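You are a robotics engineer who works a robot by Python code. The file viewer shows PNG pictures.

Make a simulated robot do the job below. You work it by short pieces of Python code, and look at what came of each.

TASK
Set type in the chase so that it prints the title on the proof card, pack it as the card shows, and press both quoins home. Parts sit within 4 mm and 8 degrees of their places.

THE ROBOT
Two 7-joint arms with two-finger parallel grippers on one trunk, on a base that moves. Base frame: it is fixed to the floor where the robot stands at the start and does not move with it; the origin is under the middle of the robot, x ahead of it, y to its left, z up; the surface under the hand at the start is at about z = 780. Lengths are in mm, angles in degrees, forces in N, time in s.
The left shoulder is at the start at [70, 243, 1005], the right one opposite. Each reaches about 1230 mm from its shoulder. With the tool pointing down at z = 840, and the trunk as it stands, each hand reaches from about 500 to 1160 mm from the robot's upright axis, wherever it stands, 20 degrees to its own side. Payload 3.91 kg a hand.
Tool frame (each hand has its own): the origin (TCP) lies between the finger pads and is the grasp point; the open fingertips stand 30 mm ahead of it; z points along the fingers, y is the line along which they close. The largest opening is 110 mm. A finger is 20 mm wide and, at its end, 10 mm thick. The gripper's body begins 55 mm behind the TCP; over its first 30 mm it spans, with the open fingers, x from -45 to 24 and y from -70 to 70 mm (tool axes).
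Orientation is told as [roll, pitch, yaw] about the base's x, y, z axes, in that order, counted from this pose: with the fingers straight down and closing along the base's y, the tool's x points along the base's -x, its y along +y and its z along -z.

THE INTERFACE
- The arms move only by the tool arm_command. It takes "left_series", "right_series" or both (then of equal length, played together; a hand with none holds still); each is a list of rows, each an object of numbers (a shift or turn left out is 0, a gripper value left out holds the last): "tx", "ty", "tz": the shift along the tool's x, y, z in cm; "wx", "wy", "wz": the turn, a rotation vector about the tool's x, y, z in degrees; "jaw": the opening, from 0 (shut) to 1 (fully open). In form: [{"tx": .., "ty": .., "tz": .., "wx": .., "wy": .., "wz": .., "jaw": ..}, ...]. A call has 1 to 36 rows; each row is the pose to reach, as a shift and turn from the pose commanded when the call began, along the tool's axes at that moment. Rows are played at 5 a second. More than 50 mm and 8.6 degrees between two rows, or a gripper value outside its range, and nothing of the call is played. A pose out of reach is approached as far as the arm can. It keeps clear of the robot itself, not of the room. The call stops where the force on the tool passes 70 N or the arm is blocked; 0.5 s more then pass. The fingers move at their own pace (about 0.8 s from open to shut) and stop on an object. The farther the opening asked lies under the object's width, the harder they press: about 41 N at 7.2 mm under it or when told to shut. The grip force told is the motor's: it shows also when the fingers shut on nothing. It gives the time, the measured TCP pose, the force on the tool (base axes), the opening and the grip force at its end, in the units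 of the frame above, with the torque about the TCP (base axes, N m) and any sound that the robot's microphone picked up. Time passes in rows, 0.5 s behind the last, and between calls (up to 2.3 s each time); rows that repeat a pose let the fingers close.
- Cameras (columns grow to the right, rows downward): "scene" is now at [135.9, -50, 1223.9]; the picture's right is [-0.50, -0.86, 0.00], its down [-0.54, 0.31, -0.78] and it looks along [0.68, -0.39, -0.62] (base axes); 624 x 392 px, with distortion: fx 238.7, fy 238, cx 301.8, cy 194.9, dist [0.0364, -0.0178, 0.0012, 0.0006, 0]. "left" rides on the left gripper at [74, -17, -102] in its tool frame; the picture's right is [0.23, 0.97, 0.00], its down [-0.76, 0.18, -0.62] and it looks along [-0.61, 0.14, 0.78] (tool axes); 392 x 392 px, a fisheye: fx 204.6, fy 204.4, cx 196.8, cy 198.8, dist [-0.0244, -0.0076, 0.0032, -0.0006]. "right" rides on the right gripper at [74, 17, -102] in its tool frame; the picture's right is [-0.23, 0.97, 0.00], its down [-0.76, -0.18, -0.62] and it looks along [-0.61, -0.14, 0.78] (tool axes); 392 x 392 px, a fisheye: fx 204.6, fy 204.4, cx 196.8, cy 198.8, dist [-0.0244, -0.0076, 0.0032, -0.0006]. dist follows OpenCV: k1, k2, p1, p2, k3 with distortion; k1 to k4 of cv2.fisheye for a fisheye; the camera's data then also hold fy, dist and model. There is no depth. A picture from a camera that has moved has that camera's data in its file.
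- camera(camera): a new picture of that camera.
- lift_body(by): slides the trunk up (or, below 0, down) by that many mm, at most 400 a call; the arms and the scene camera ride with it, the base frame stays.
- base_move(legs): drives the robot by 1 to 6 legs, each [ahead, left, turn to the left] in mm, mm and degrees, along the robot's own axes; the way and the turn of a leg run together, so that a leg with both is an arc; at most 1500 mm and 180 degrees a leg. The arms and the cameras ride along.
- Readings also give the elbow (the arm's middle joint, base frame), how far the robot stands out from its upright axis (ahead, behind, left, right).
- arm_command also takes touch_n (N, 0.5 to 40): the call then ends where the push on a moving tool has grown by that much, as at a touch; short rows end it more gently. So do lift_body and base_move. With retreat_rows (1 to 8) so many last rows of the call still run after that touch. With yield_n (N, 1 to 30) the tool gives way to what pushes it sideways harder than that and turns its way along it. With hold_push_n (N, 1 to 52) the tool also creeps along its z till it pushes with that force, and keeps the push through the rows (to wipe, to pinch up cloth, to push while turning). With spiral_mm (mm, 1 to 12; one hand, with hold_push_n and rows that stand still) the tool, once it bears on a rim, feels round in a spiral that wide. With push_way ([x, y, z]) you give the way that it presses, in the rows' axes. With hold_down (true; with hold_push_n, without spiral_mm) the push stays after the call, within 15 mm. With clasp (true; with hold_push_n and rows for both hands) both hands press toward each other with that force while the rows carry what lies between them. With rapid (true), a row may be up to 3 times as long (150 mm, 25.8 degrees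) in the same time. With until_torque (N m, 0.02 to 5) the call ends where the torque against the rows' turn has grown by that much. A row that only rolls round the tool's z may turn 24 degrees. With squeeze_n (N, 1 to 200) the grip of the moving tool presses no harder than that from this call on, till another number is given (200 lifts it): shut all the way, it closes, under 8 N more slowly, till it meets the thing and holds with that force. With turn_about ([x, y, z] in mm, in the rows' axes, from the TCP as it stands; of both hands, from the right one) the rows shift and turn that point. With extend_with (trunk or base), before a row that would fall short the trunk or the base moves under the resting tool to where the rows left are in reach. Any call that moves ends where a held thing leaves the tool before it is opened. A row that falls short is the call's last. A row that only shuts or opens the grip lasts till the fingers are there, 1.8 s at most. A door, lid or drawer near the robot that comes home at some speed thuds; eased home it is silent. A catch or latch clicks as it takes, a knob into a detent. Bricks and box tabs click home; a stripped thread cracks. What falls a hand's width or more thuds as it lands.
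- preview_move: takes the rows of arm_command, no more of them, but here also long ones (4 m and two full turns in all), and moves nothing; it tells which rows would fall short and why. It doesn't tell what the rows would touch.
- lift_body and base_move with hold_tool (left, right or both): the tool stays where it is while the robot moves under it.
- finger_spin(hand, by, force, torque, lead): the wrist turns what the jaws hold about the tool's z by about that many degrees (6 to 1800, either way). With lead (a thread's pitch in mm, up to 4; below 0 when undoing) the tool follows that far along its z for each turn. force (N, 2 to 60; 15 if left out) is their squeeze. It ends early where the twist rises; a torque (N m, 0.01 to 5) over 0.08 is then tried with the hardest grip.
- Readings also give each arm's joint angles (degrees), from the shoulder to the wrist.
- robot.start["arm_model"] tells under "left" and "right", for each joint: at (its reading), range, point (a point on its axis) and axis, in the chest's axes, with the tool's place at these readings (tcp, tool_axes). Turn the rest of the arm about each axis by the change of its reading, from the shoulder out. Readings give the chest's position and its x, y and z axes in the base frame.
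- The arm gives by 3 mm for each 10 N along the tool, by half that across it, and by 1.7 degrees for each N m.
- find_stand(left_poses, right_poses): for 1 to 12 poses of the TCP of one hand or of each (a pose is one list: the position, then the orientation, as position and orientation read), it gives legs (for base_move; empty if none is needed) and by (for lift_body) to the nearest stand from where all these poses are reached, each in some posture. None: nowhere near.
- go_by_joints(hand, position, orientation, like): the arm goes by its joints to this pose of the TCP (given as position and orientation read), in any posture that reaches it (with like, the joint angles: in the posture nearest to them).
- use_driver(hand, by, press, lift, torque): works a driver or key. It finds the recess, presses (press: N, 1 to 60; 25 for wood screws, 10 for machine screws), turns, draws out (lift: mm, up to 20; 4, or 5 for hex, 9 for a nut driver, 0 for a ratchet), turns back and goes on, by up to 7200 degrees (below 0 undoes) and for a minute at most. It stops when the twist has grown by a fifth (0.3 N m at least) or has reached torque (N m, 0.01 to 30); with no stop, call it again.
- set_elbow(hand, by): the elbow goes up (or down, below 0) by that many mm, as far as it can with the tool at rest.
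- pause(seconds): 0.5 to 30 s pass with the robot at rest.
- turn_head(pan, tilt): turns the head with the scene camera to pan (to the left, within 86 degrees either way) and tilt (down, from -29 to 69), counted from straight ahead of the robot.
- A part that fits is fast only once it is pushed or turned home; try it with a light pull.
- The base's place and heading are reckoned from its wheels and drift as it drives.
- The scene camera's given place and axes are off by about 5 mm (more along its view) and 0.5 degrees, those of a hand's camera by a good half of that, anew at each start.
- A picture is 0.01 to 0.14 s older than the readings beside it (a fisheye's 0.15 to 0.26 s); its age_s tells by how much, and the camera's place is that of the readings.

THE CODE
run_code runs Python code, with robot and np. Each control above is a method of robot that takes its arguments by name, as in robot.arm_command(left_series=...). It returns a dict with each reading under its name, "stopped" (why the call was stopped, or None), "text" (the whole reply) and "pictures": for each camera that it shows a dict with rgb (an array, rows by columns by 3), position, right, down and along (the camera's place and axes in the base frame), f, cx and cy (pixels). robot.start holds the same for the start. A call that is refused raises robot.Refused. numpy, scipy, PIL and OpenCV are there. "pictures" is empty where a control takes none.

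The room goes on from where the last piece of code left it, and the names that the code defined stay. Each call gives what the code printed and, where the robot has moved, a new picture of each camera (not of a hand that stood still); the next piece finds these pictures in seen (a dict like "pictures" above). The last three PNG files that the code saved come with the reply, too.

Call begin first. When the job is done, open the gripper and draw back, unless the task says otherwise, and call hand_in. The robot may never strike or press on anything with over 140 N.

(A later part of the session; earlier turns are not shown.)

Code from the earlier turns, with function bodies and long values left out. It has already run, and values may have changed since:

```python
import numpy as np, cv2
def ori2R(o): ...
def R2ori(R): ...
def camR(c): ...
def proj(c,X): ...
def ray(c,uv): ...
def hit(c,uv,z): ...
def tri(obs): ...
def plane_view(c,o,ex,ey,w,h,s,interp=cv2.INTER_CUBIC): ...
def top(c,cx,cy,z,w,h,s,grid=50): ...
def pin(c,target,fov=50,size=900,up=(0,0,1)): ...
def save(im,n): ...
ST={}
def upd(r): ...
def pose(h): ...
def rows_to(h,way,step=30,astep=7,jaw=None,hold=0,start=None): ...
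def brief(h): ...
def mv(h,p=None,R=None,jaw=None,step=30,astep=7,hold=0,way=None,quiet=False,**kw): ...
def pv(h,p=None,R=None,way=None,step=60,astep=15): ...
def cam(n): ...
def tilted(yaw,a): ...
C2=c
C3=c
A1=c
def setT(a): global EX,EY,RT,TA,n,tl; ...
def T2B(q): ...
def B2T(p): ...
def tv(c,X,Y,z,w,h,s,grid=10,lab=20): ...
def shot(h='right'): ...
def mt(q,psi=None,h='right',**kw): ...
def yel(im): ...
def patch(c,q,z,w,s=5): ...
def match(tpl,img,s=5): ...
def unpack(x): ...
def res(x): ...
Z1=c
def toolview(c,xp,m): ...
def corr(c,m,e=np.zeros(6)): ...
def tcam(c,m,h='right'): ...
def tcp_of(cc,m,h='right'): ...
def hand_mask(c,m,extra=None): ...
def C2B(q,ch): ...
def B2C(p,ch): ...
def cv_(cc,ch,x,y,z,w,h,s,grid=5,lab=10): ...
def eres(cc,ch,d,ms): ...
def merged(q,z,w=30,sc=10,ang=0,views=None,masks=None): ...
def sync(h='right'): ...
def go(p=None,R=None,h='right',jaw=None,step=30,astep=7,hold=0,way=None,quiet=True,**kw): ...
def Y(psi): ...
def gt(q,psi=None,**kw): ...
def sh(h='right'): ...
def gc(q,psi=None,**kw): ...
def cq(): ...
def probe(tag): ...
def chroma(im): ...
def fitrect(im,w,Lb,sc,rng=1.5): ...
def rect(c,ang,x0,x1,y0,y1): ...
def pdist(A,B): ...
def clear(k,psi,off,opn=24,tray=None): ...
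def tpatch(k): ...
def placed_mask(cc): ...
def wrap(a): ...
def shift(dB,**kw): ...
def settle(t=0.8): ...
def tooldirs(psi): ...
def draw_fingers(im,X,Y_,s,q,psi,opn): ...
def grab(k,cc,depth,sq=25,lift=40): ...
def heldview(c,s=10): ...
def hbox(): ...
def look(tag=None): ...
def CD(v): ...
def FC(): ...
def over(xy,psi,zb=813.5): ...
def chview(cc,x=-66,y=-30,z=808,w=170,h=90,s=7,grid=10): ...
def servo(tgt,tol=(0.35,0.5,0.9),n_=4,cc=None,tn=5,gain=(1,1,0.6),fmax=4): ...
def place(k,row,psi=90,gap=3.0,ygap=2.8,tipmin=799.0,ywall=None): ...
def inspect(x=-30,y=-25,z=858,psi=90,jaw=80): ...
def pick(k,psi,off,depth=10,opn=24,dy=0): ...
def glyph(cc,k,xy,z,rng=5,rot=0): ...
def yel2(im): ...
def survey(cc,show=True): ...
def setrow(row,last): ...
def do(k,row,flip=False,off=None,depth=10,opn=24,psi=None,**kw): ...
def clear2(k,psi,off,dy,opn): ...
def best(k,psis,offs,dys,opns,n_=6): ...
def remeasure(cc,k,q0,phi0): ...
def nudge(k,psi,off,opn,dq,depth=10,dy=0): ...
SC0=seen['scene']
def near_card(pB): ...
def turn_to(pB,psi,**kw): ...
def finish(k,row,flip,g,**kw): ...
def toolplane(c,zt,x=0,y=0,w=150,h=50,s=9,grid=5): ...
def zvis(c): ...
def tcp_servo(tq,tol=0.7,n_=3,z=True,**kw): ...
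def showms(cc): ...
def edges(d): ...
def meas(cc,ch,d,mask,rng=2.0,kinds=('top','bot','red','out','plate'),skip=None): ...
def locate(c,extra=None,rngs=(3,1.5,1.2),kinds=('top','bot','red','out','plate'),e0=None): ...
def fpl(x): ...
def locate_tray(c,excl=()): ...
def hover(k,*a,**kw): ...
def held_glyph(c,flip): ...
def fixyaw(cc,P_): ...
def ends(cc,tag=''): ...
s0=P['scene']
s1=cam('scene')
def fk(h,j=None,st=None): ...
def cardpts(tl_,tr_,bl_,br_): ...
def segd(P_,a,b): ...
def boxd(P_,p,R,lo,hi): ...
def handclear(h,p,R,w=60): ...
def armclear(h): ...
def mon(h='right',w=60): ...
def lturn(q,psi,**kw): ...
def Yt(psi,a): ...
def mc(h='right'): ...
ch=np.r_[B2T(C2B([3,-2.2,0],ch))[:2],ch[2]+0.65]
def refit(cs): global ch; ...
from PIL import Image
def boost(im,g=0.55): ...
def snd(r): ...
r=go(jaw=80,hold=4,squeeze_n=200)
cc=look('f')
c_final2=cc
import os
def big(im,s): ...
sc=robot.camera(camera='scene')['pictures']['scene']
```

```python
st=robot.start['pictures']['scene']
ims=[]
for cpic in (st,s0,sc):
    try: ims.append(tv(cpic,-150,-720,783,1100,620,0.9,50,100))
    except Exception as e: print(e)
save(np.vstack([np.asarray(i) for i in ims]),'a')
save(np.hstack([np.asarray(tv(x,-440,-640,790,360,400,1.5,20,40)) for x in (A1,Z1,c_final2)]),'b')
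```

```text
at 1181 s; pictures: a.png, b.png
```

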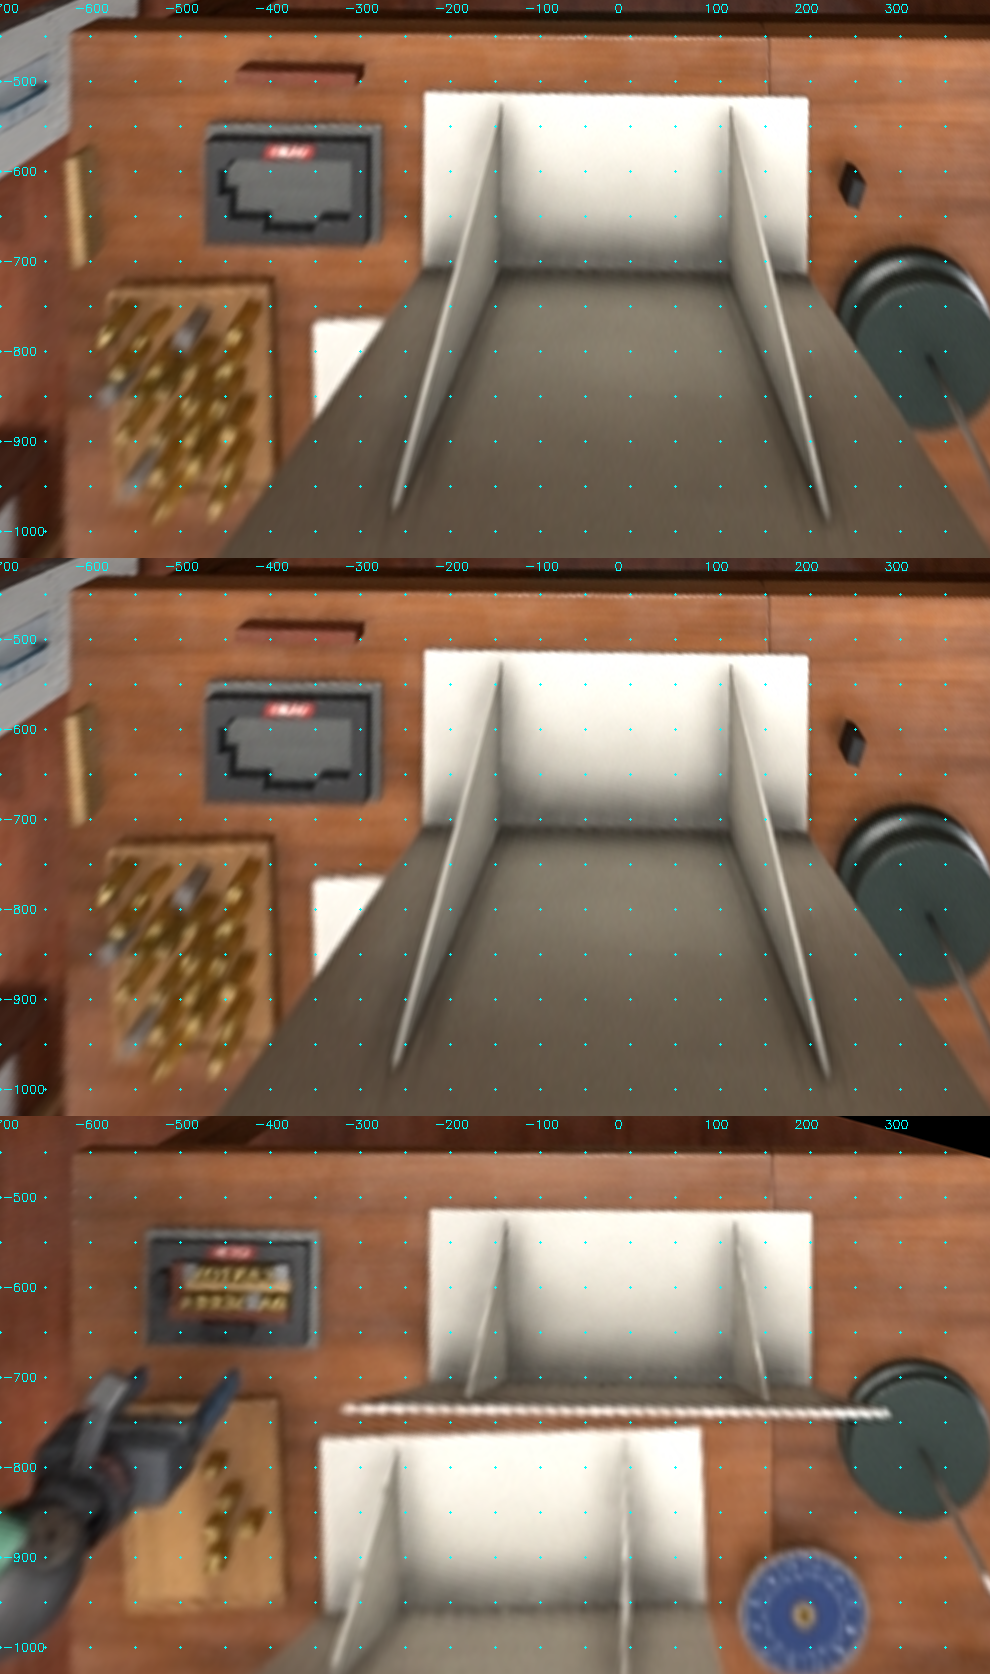

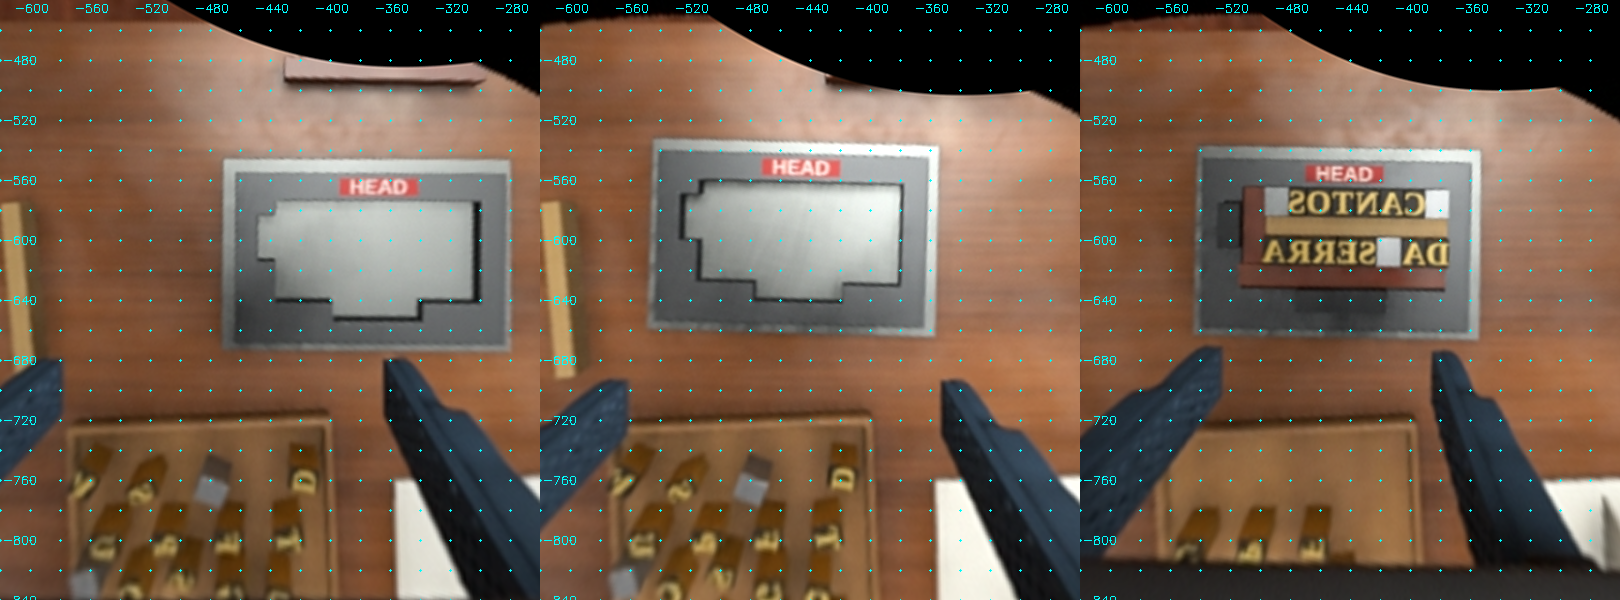

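```python
pB=C2B(np.array([-175.,-37.,885.]),ch)
r=turn_to(pB,-90+ch[2],astep=7,jaw=60)
settle()
mon('right',60)
cc=look('o')
cc=tcp_servo(np.array([-175,-37,838.]),step=12,tn=4,n_=3)
cc=look('h')
save(boost(chview(cc,-140,-37,790,130,140,6,10),0.75),'a')
```

```text
[-554.  -599.4  885.5] elbow [-736.73 -271.58 1415.5 ] arm {'card1': (551, 329), 'card2': (715, 287), 'rod': (925, 873)} hand {} F [0.7, 0.7, -0.5]
  o tcp [-175.14  -36.16  884.69] piece None psi -90.0 n 201 med 0.14 sd [0.24 0.22 0.2 ] e [ 1.49  0.86 -0.41] F [ 0.86 -0.49 -0.5 ]
  h tcp [-175.19  -36.63  838.86] piece None psi -90.0 n 145 med 0.18 sd [0.16 0.14 0.18] e [ 0.12  0.14 -0.3 ] F [-0.25  0.14 -1.1 ]
at 1189 s; pictures: scene, right, a.png
```

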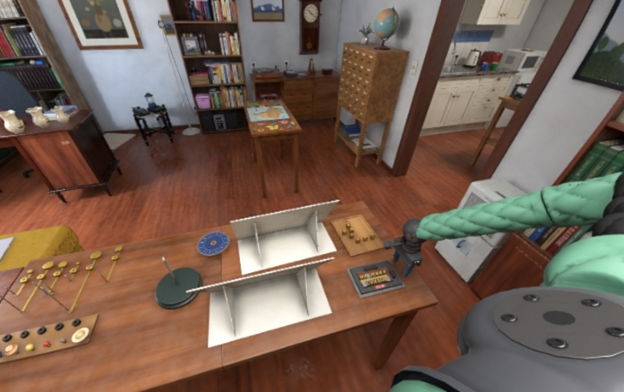

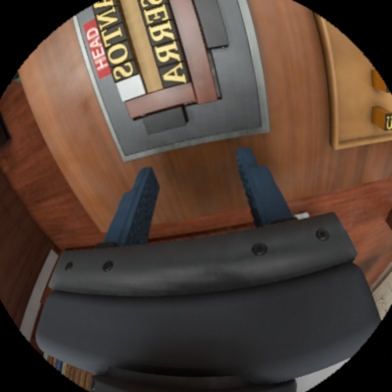

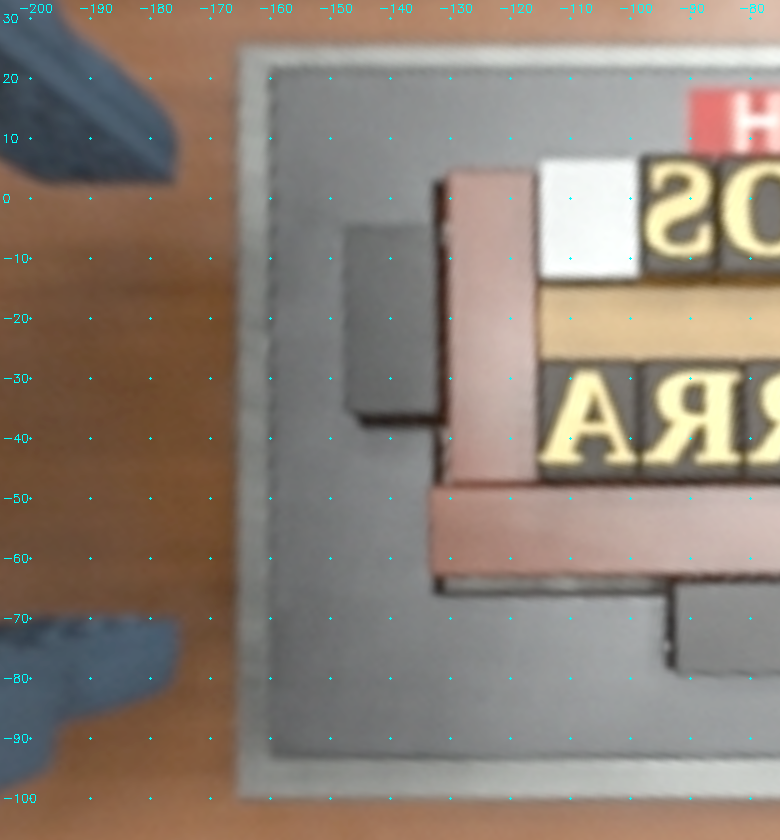

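```python
r=shift(np.array([0,0,-19.]),step=3,touch_n=4)
settle()
cc=look('d'); p0_=B2T(np.array(ST['right_position']))
print(r['stopped'],p0_)
if r['stopped'] is None and 817.5<cc['q'][2]<822:
    r=shift(CD(np.array([16.,0,0])),step=1.0,touch_n=15)
    print(r['stopped'],FC(),snd(r),B2T(np.array(r['right_position']))-p0_)
    c_p=sh()
    save(tv(c_p,-460,-600,797.3,240,180,4,10,20),'a')
```

```text
d tcp [-174.53  -36.31  818.57] piece None psi -90.0 n 117 med 0.13 sd [0.13 0.1  0.14] e [ 0.57  0.04 -0.88] F [ 0.16 -0.58  0.5 ]
None [-552.96 -599.44  820.1 ]
t=1195.5 right p=[444.7, -678.5, 821.4] o=[0.0, -0.4, -105.7] F=[1.0, -2.4, 0.2] M=[-0.06, 0.0, -0.04] w=60.1 gf=0.7 el=[112.0, -775.5, 1383.3] j=[47.2, 86.8, -95.7, 102.6, 72.5, -43.9, 129.2] stop=stopped in row 17 (right hand): the force on the tool changed by as much as was asked; the commanded pose now lies on the row's line, as far along as the tool got
   >> right joints allow a turn about the tool's z of: [40.0, -300.0] | stops so far: 1, the hardest at 119 N | stopped in row 17 (right hand): the force on the tool changed by as much as was asked; the commanded pose now lies on the row's line, as far along as the tool got
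stopped in row 17 (right hand): the force on the tool changed by as much as was asked; the commanded pose now lies on the row's line, as far along as the tool got [-2.04 -1.61  0.2 ] [] [ 8.46 -1.93  1.3 ]
at 1195 s; pictures: scene, right, a.png
```

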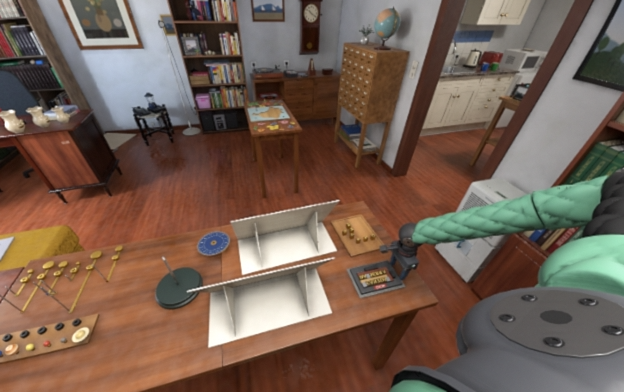

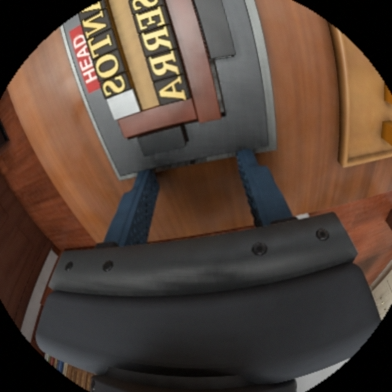

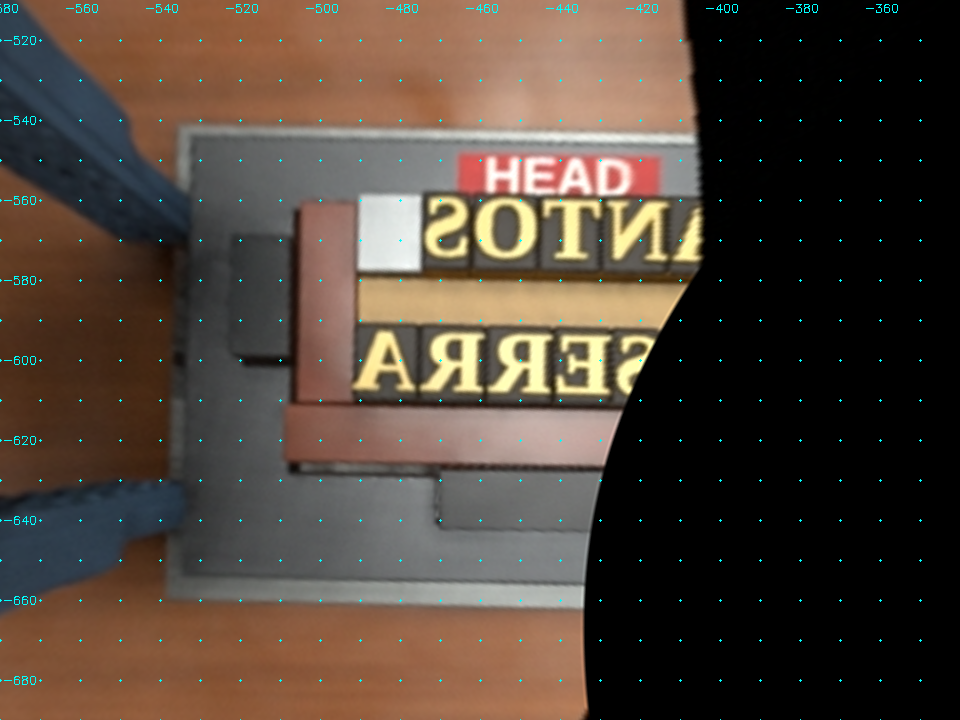

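```python
cc=look('after')
print(B2C(np.array(cc['tp']),ch), cc['q'])
print(survey(cc))
```

```text
after tcp [-167.4   -37.65  819.7 ] piece None psi -89.9 n 108 med 0.10 sd [0.13 0.09 0.15] e [ 0.4  -0.91 -0.74] F [-2.04 -1.61  0.2 ]
[-166.28  -37.61  821.4 ] [-167.4   -37.65  819.7 ]
C? A1? N(-50.9,-8.9) T(-65.6,-8.9) O(-79.9,-9.2) S1(-93.3,-8.9) D? A3? S2? E(-62.5,-38.9) R1(-76.3,-39.0) R2(-91.5,-39.1) A2(-106.6,-39.0)
None
at 1195 s; pictures: none, as the robot has not moved
```

```python
p1_=B2T(np.array(ST['right_position']))
r=shift(CD(np.array([20.,0,0])),step=1.0,touch_n=25)
print(r['stopped'],FC(),snd(r),B2T(np.array(r['right_position']))-p1_)
c_p=sh()
save(tv(c_p,-460,-600,797.3,240,180,4,10,20),'a')
```

```text
t=1198.2 right p=[444.3, -676.5, 821.2] o=[0.1, -0.4, -105.7] F=[0.1, -0.4, -0.1] M=[0.03, 0.03, -0.04] w=60.1 gf=0.1 el=[115.9, -776.6, 1384.2] j=[46.9, 86.8, -95.4, 102.8, 72.0, -43.8, 129.8] stop=stopped in row 11 (right hand): the force on the tool changed by as much as was asked; the commanded pose now lies on the row's line, as far along as the tool got
   >> right joints allow a turn about the tool's z of: [40.0, -300.0] | stops so far: 1, the hardest at 119 N | stopped in row 11 (right hand): the force on the tool changed by as much as was asked; the commanded pose now lies on the row's line, as far along as the tool got
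stopped in row 11 (right hand): the force on the tool changed by as much as was asked; the commanded pose now lies on the row's line, as far along as the tool got [-0.36 -0.2  -0.1 ] [] [ 1.83  0.89 -0.2 ]
at 1198 s; pictures: scene, a.png
```

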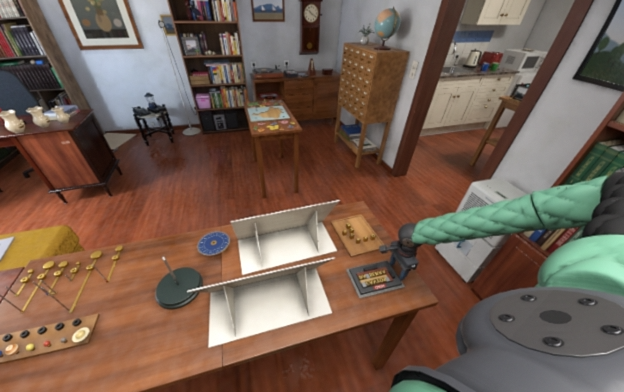

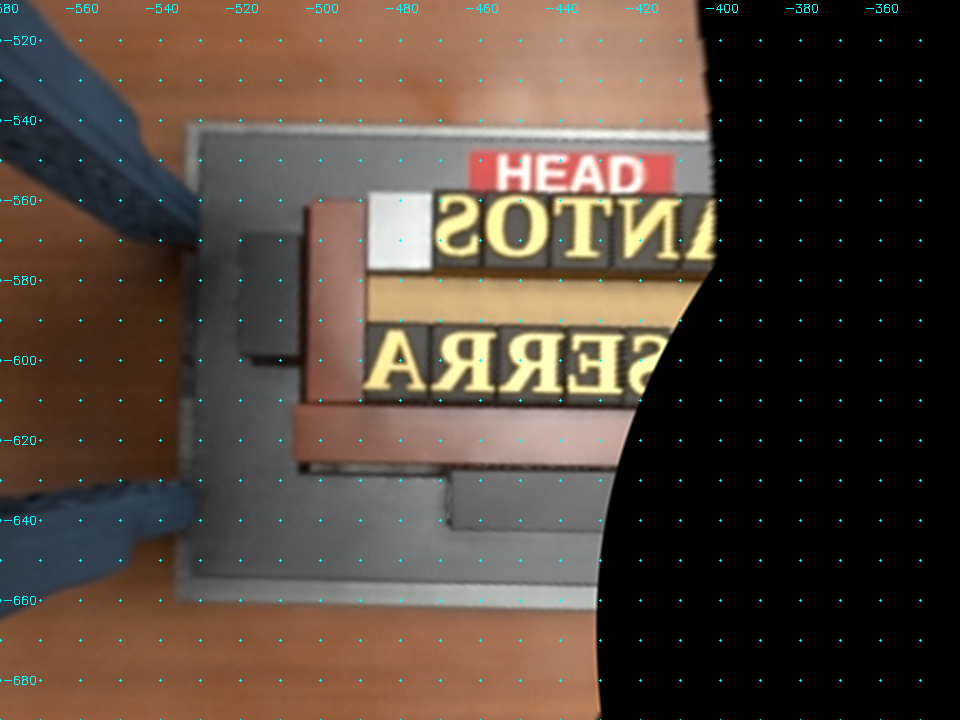

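```python
import cv2
def shift_of(a,b,box):
    x0,y0,x1,y1=box
    A=cv2.cvtColor(a,cv2.COLOR_RGB2GRAY).astype(np.float32); B=cv2.cvtColor(b,cv2.COLOR_RGB2GRAY).astype(np.float32)
    A=cv2.GaussianBlur(A,(0,0),1.0);B=cv2.GaussianBlur(B,(0,0),1.0)
    m=np.zeros(A.shape,np.uint8); m[y0:y1,x0:x1]=255
    W=np.eye(2,3,dtype=np.float32)
    try:
        cc_,W=cv2.findTransformECC(A,B,W,cv2.MOTION_TRANSLATION,(3,200,1e-6),m,1)
        return np.round(W[:,2],2),round(cc_,3)
    except Exception as e: return str(e)[:60]
for nm,box in dict(chase=(90,30,250,140),tray=(320,60,380,180),edge=(20,120,100,240),finger=(235,150,290,215)).items():
    print(nm,shift_of(cc['rgb'],c_p['rgb'],box))
save(np.hstack([big(cc['rgb'],2),big(c_p['rgb'],2)]),'a')
```

```text
chase (array([-0.13,  0.28], dtype=float32), 0.998)
tray (array([-0.12,  0.95], dtype=float32), 0.994)
edge (array([0.05, 0.96], dtype=float32), 1.0)
finger (array([-0.2 , -0.04], dtype=float32), 0.995)
at 1198 s; pictures: a.png
```

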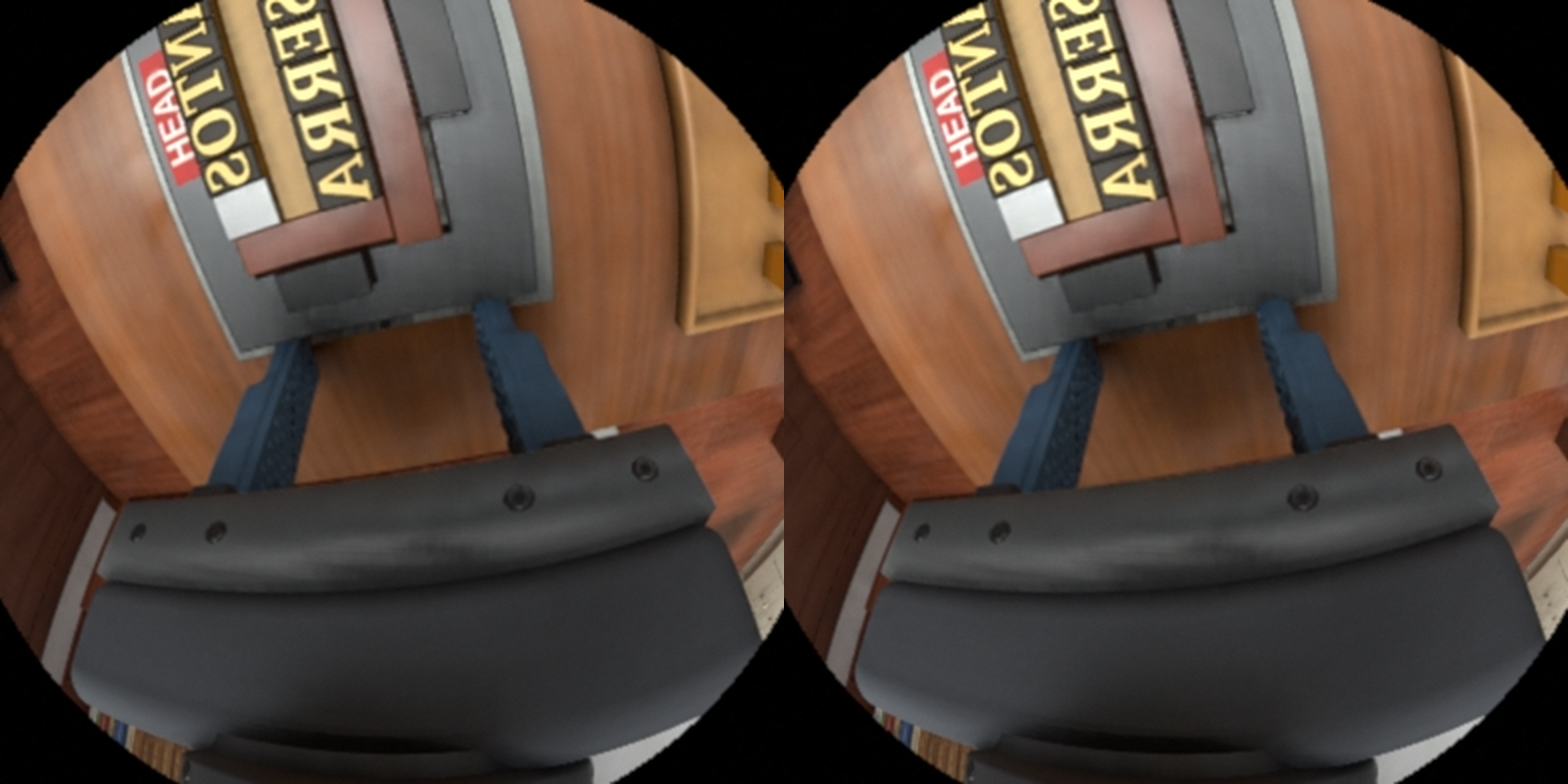

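```python
p2_=B2T(np.array(ST['right_position'])); c_before=c_p
r=shift(CD(np.array([22.,0,0])),step=1.0,touch_n=38)
print(r['stopped'],FC(),snd(r),B2T(np.array(r['right_position']))-p2_, r['right_orientation'])
c_p=sh()
save(tv(c_p,-460,-600,797.3,240,180,4,10,20),'a')
```

```text
None [-16.6    0.37   3.  ] [] [14.43 -0.27  1.5 ] [0.2, -0.8, -105.7]
at 1203 s; pictures: scene, right, a.png
```

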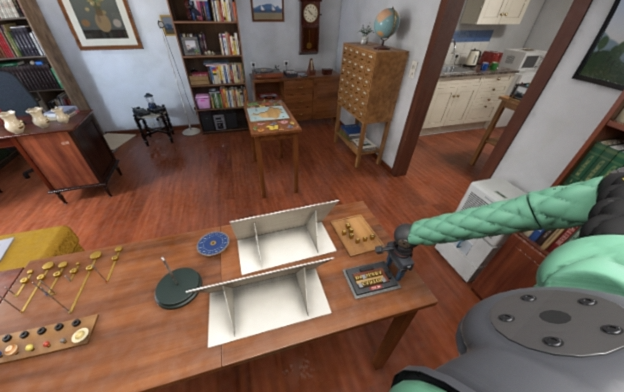

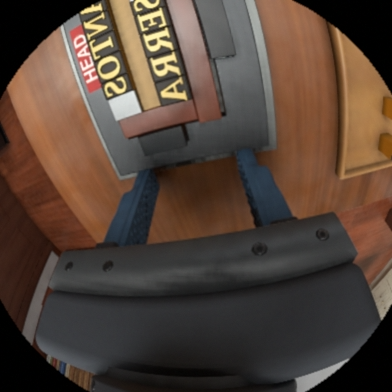

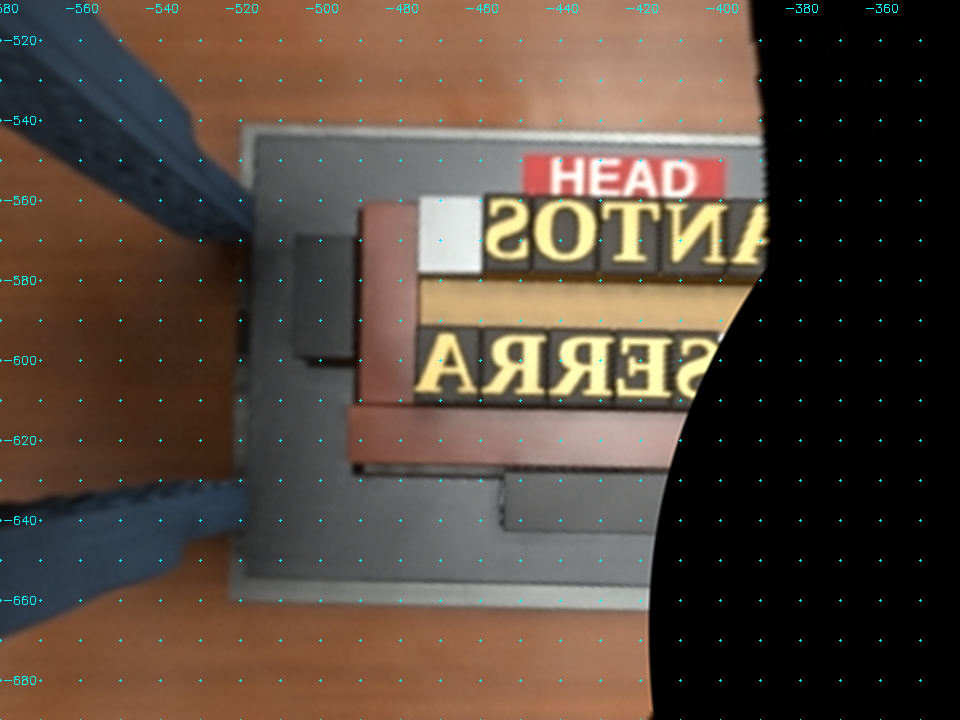

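```python
r=shift(CD(np.array([22.,0,0])),step=1.0,touch_n=22)
print(r['stopped'],FC(),snd(r),B2T(np.array(r['right_position']))-p2_, r['right_orientation'])
r=shift(CD(np.array([-18.,0,0])),step=2.0)
print(FC(),snd(r))
r=shift(np.array([0,0,70.]),step=12,touch_n=8)
settle()
print(r['stopped'],FC(),B2T(np.array(r['right_position'])))
c_p=sh()
save(tv(c_p,-440,-640,797.3,300,260,3.5,10,20),'a')
```

```text
t=1206.0 right p=[451.6, -652.2, 822.4] o=[0.0, -0.5, -105.6] F=[-0.6, -2.2, 0.8] M=[-0.05, -0.02, -0.1] w=60.1 gf=0.0 el=[123.6, -777.0, 1377.6] j=[46.5, 85.8, -94.4, 104.7, 69.6, -45.5, 133.6] stop=stopped in row 13 (right hand): the force on the tool changed by as much as was asked; the commanded pose now lies on the row's line, as far along as the tool got
   >> right joints allow a turn about the tool's z of: [40.0, -300.0] | stops so far: 1, the hardest at 119 N | stopped in row 13 (right hand): the force on the tool changed by as much as was asked; the commanded pose now lies on the row's line, as far along as the tool got
stopped in row 13 (right hand): the force on the tool changed by as much as was asked; the commanded pose now lies on the row's line, as far along as the tool got [-2.28 -0.01  0.8 ] [] [25.36 -0.94  1.2 ] [0.0, -0.5, -105.6]
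[ 0.2  -0.36 -0.2 ] []
None [-0.31 -0.4  -0.2 ] [-534.43 -601.54  892.6 ]
at 1212 s; pictures: scene, right, a.png
```

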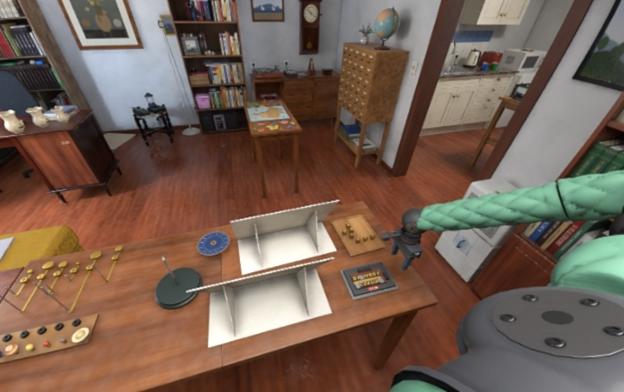

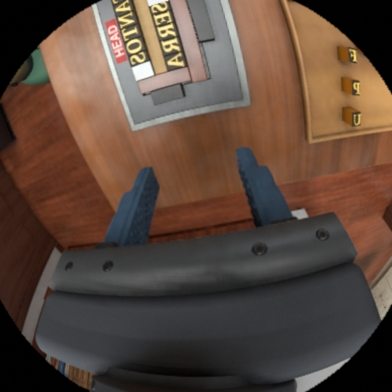

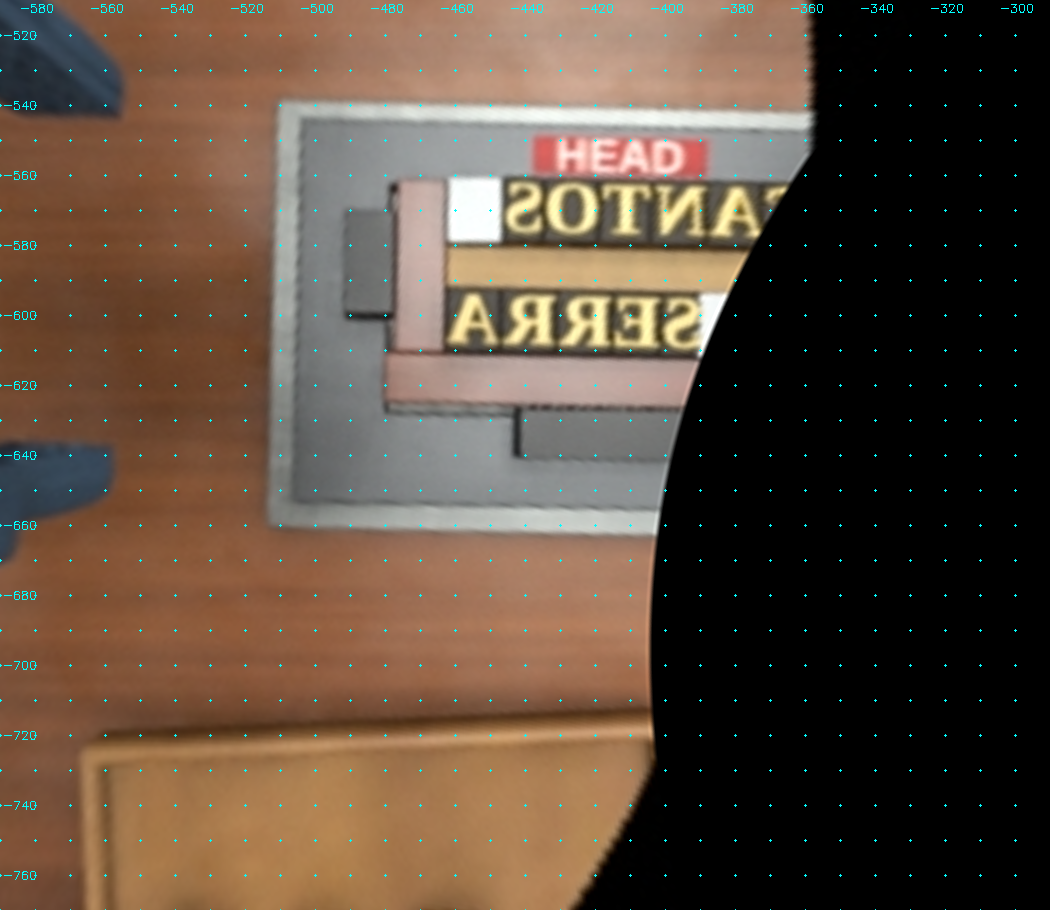

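```python
ch_rest=np.array(ch,float).copy()
ch[0]+=28.8; ch[1]-=0.3; ch[2]-=0.4
cc=look('n')
cc=tcp_servo(np.array([-174,-37,840.]),step=12,tn=4,n_=2)
r=shift(np.array([0,0,-20.5]),step=3,touch_n=4)
settle()
cc=look('d'); p3_=B2T(np.array(ST['right_position']))
print(r['stopped'],p3_)
if r['stopped'] is None and 817.5<cc['q'][2]<822:
    gap=-167.4-cc['q'][0]
    r=shift(CD(np.array([gap+10+7.5,0,0])),step=1.0,touch_n=40)
    print(gap,r['stopped'],FC(),snd(r),B2T(np.array(r['right_position']))-p3_)
    c_p=sh()
    save(tv(c_p,-440,-640,797.3,300,260,3.5,10,20),'a')
```

```text
n tcp [-185.88  -38.31  891.59] piece None psi -90.0 n 185 med 0.17 sd [0.25 0.4  0.35] e [0.24 0.47 0.85] F [-0.3 -0.4 -0.2]
  d tcp [-173.85  -37.21  819.02] piece None psi -90.0 n 118 med 0.22 sd [0.14 0.22 0.27] e [ 0.56  0.55 -0.18] F [-0.67  0.54 -0.2 ]
None [-523.71 -601.02  820.2 ]
6.447132177291081 None [-21.08  -0.09   5.4 ] [] [18.57  0.5  -0.1 ]
at 1223 s; pictures: scene, right, a.png
```

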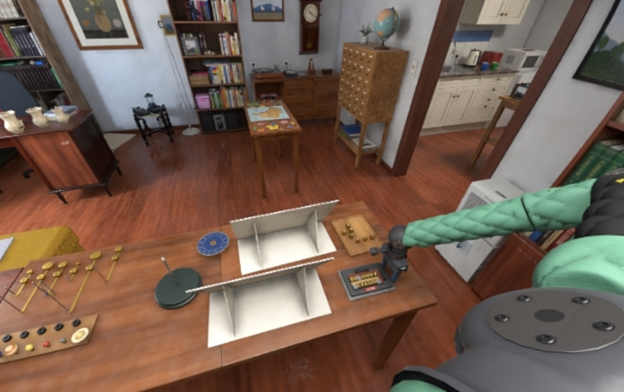

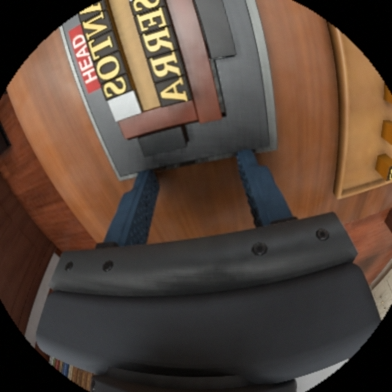

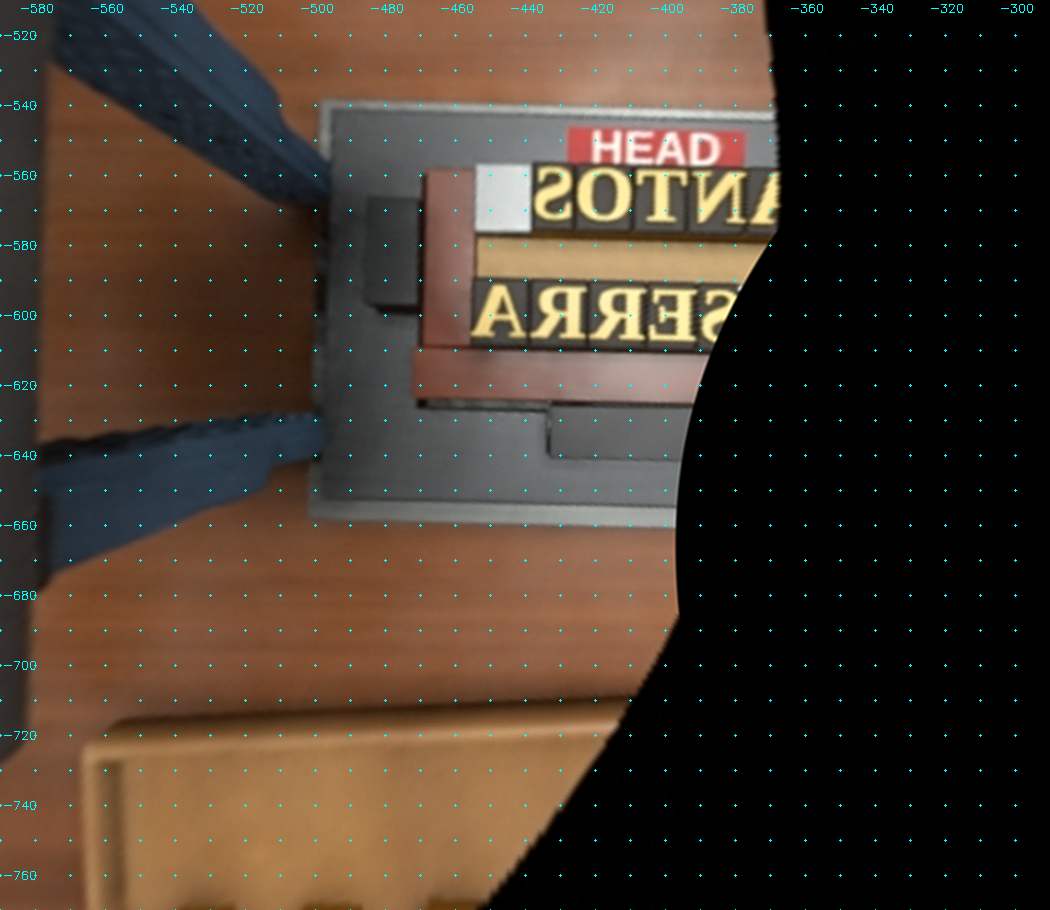

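```python
r=shift(CD(np.array([-20.,0,0])),step=2.0)
print(FC(),snd(r))
r=shift(np.array([0,0,65.]),step=12,touch_n=8)
print(r['stopped'])
ch[0]+=9.6
pB=C2B(np.array([-65.,-75.,885.]),ch)
r=turn_to(pB,0+ch[2],astep=7,jaw=80)
settle()
mon('right',80)
cc=look('s')
print(survey(cc))
save(boost(chview(cc,-70,-37,808,190,125,6,10),0.75),'a')
save(np.hstack([np.asarray(tv(x,-440,-640,790,360,400,2,20,40)) for x in (A1,cc)]),'b')
```

```text
[-0.26  0.55  0.4 ] []
None
[-405.21 -639.8   885.3 ] elbow [-703.8  -344.84 1360.3 ] arm {'card1': (516, 198), 'card2': (645, 172), 'rod': (924, 721)} hand {} F [-0.4, 0.7, 0.9]
  s tcp [-65.85 -74.71 883.85] piece None psi -0.3 n 232 med 0.20 sd [0.2  0.28 0.2 ] e [-0.18 -1.71 -1.1 ] F [0.56 0.58 0.9 ]
C(-22.3,-8.9) A1(-36.2,-9.0) N(-51.1,-9.0) T(-65.8,-9.1) O(-80.1,-9.3) S1(-93.3,-9.0) D(-8.0,-38.9) A3(-22.3,-38.8) S2(-50.2,-39.0) E(-62.6,-39.0) R1(-76.2,-39.0) R2(-91.4,-39.3) A2(-106.6,-39.2)
None
at 1233 s; pictures: scene, right, a.png, b.png
```

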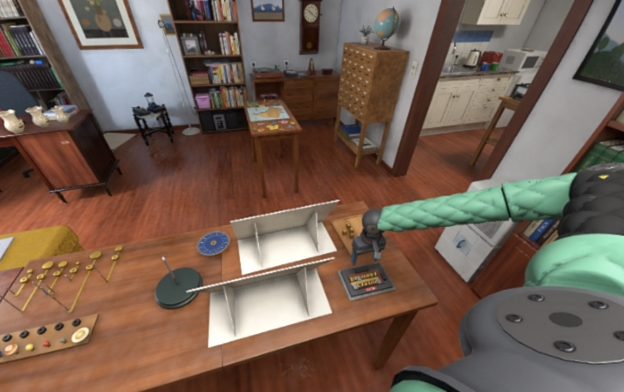

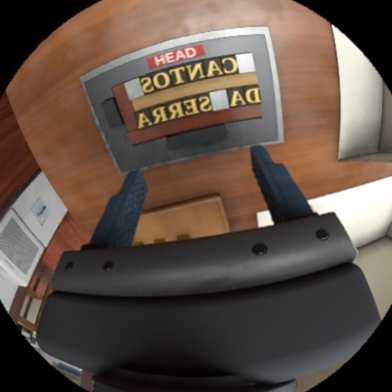

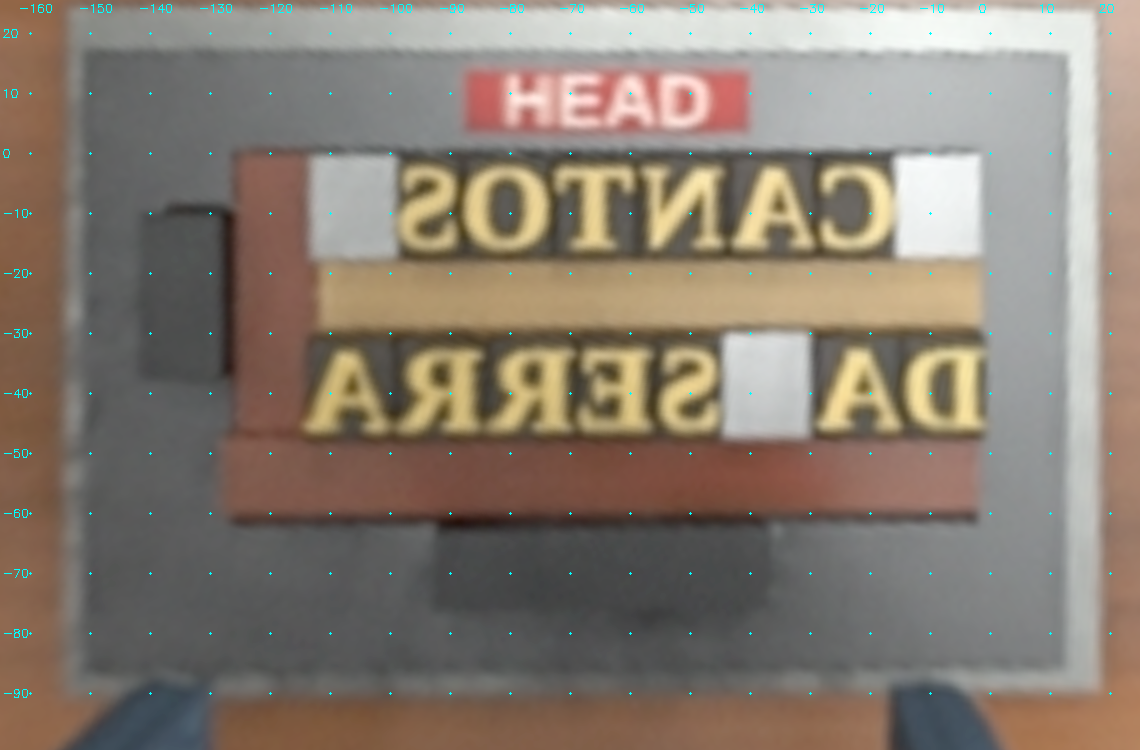

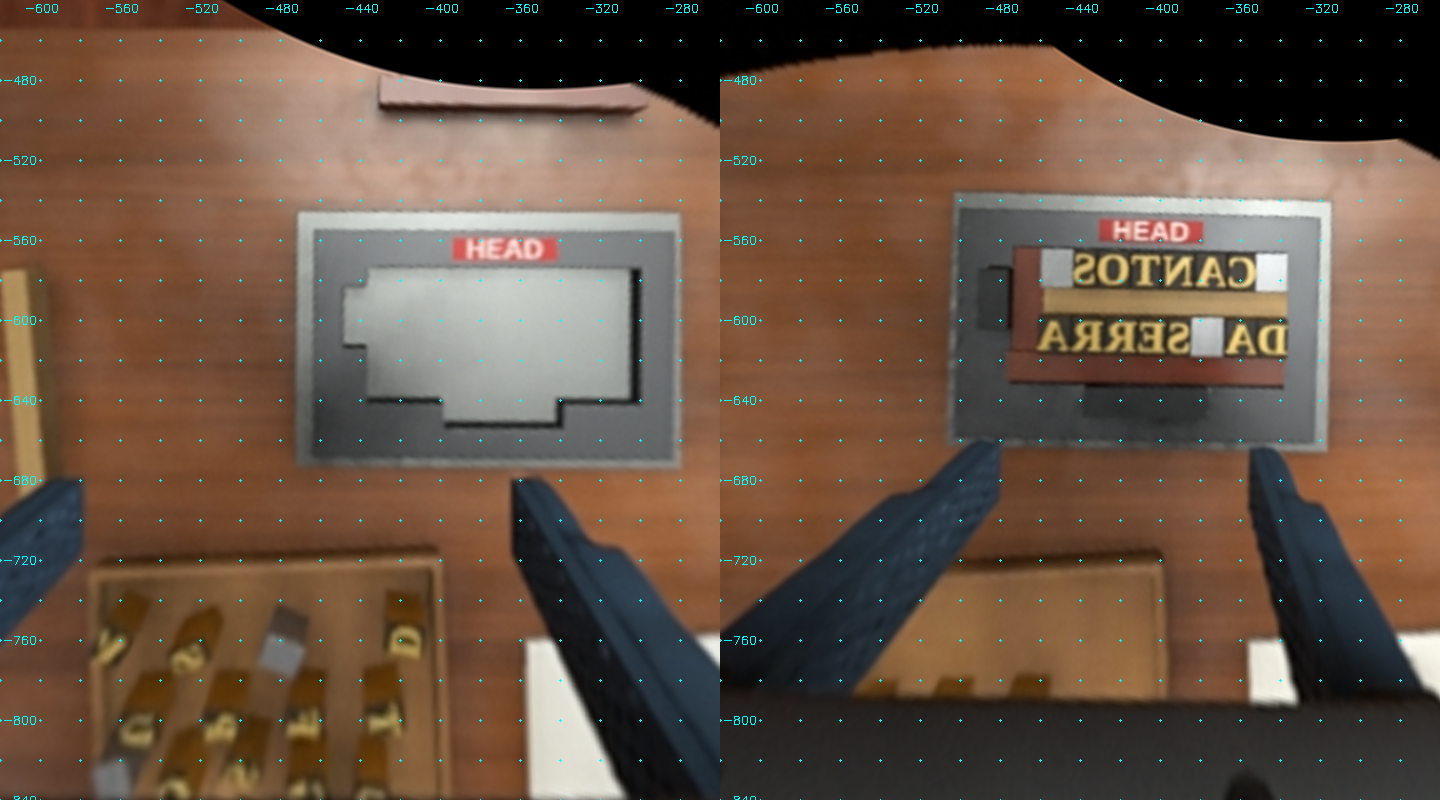

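```python
ch[1]+=1.0; ch[2]-=0.25
r=go(jaw=0,hold=4,squeeze_n=35)
def repress(x,y):
    tcp_servo(np.array([x,y,865.]),step=25,tn=None,n_=1) if False else go(C2B(np.array([x,y,866.]),ch),step=25)
    settle()
    tcp_servo(np.array([x,y,842.]),step=10,tn=4,n_=3)
    r=shift(np.array([0,0,-10.]),step=0.8,touch_n=3); s_a=snd(r)
    settle(); ca=look('touch')
    if ca['q'][2]>837.5: print('not in touch'); return
    r=robot.arm_command(right_series=[{'tz':0}]*8,hold_push_n=15); upd(r); sync('right')
    print('press',r['stopped'],r['right_force'],s_a,snd(r)); look('pressed')
    r=robot.arm_command(right_series=[{'tz':-0.3*k} for k in range(1,6)]+[{'tz':-2.5},{'tz':-3.5},{'tz':-3.5}]); upd(r)
    print('up',snd(r))
    settle(); sync('right')
repress(-65.8,-71.8)
repress(-137.0,-24.0)
```

```text
t=1242.4 right p=[512.7, -550.6, 837.7] o=[0.6, 0.2, -16.0] F=[0.7, -0.3, 1.5] M=[0.01, -0.05, 0.02] w=0.0 gf=31.7 el=[168.8, -759.0, 1338.5] j=[48.4, 79.0, -90.6, 108.0, 66.7, -53.3, 52.7] stop=stopped in row 10 (right hand): the force on the tool changed by as much as was asked; the commanded pose now lies on the row's line, as far along as the tool got
   >> right joints allow a turn about the tool's z of: [120.0, -220.0] | stops so far: 1, the hardest at 119 N | stopped in row 10 (right hand): the force on the tool changed by as much as was asked; the commanded pose now lies on the row's line, as far along as the tool got
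  touch tcp [-64.24 -71.34 835.34] piece None psi -0.1 n 200 med 0.16 sd [0.13 0.16 0.35] e [-0.99 -2.02 -1.41] F [ 1.36 -0.02  1.2 ]
press None [-1.6, -0.2, 12.7] [] []
  pressed tcp [-64.16 -71.35 835.15] piece None psi -0.2 n 201 med 0.16 sd [0.13 0.16 0.35] e [-1.03 -1.4  -1.52] F [-0.64  1.48 12.7 ]
up []
t=1254.4 right p=[449.4, -606.1, 837.0] o=[0.6, 0.2, -15.8] F=[0.1, -0.6, 2.8] M=[0.01, 0.02, -0.03] w=0.0 gf=32.0 el=[116.0, -776.8, 1373.8] j=[43.9, 85.7, -90.6, 109.5, 67.3, -47.7, 48.5] stop=stopped in row 9 (right hand): the force on the tool changed by as much as was asked; the commanded pose now lies on the row's line, as far along as the tool got
   >> right joints allow a turn about the tool's z of: [120.0, -220.0] | stops so far: 1, the hardest at 119 N | stopped in row 9 (right hand): the force on the tool changed by as much as was asked; the commanded pose now lies on the row's line, as far along as the tool got
  touch tcp [-135.25  -24.73  836.65] piece None psi -0.2 n 139 med 0.27 sd [0.15 0.21 0.24] e [-1.82 -2.48  0.76] F [-0.88 -0.57  1.  ]
press None [-3.1, -1.5, 13.7] [] []
  pressed tcp [-135.14  -24.72  836.51] piece None psi -0.2 n 141 med 0.29 sd [0.15 0.22 0.25] e [-1.61 -1.73  0.85] F [-2.3   2.56 13.7 ]
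up []
at 1260 s; pictures: scene, right
```

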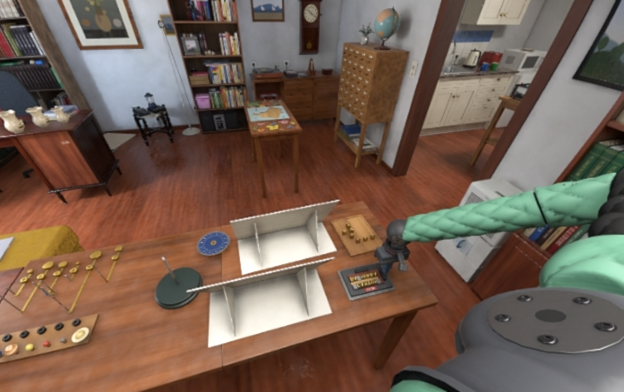

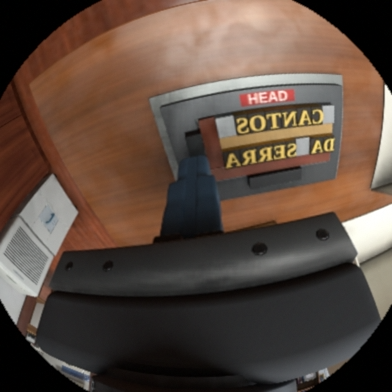

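```python
r=shift(np.array([0,0,30.]),step=15)
r=go(C2B(np.array([-70.,-80.,900.]),ch),Y(ch[2]),jaw=100,step=20,squeeze_n=200)
settle()
cc=look('end'); survey(cc)
save(boost(chview(cc,-70,-37,808,190,125,6,10),0.75),'a')
r=go(T2B(np.array([-500,-780,980.])),step=25)
settle(); mon('right',100)
c_t=sh()
save(tv(c_t,-470,-740,807,320,460,2.4,20,40),'b')
```

```text
end tcp [-70.28 -78.7  900.85] piece None psi -0.3 n 277 med 0.16 sd [0.2  0.29 0.15] e [-1.95 -0.96 -0.05] F [ 0.3  0.4 -0.3]
C(-22.5,-9.0) A1(-36.5,-9.1) N(-51.3,-9.1) T(-66.1,-9.1) O(-80.2,-9.3) S1(-93.4,-9.0) D(-8.2,-39.0) A3(-22.5,-38.9) S2(-50.4,-39.0) E(-62.8,-39.0) R1(-76.4,-39.0) R2(-91.6,-39.2) A2(-106.7,-39.1)
[-500.2  -777.39  980.7 ] elbow [-701.12 -353.55 1373.3 ] arm {'card1': (518, 372), 'card2': (644, 192), 'rod': (926, 821)} hand {} F [0.3, 0.0, -0.3]
at 1265 s; pictures: scene, right, a.png, b.png
```

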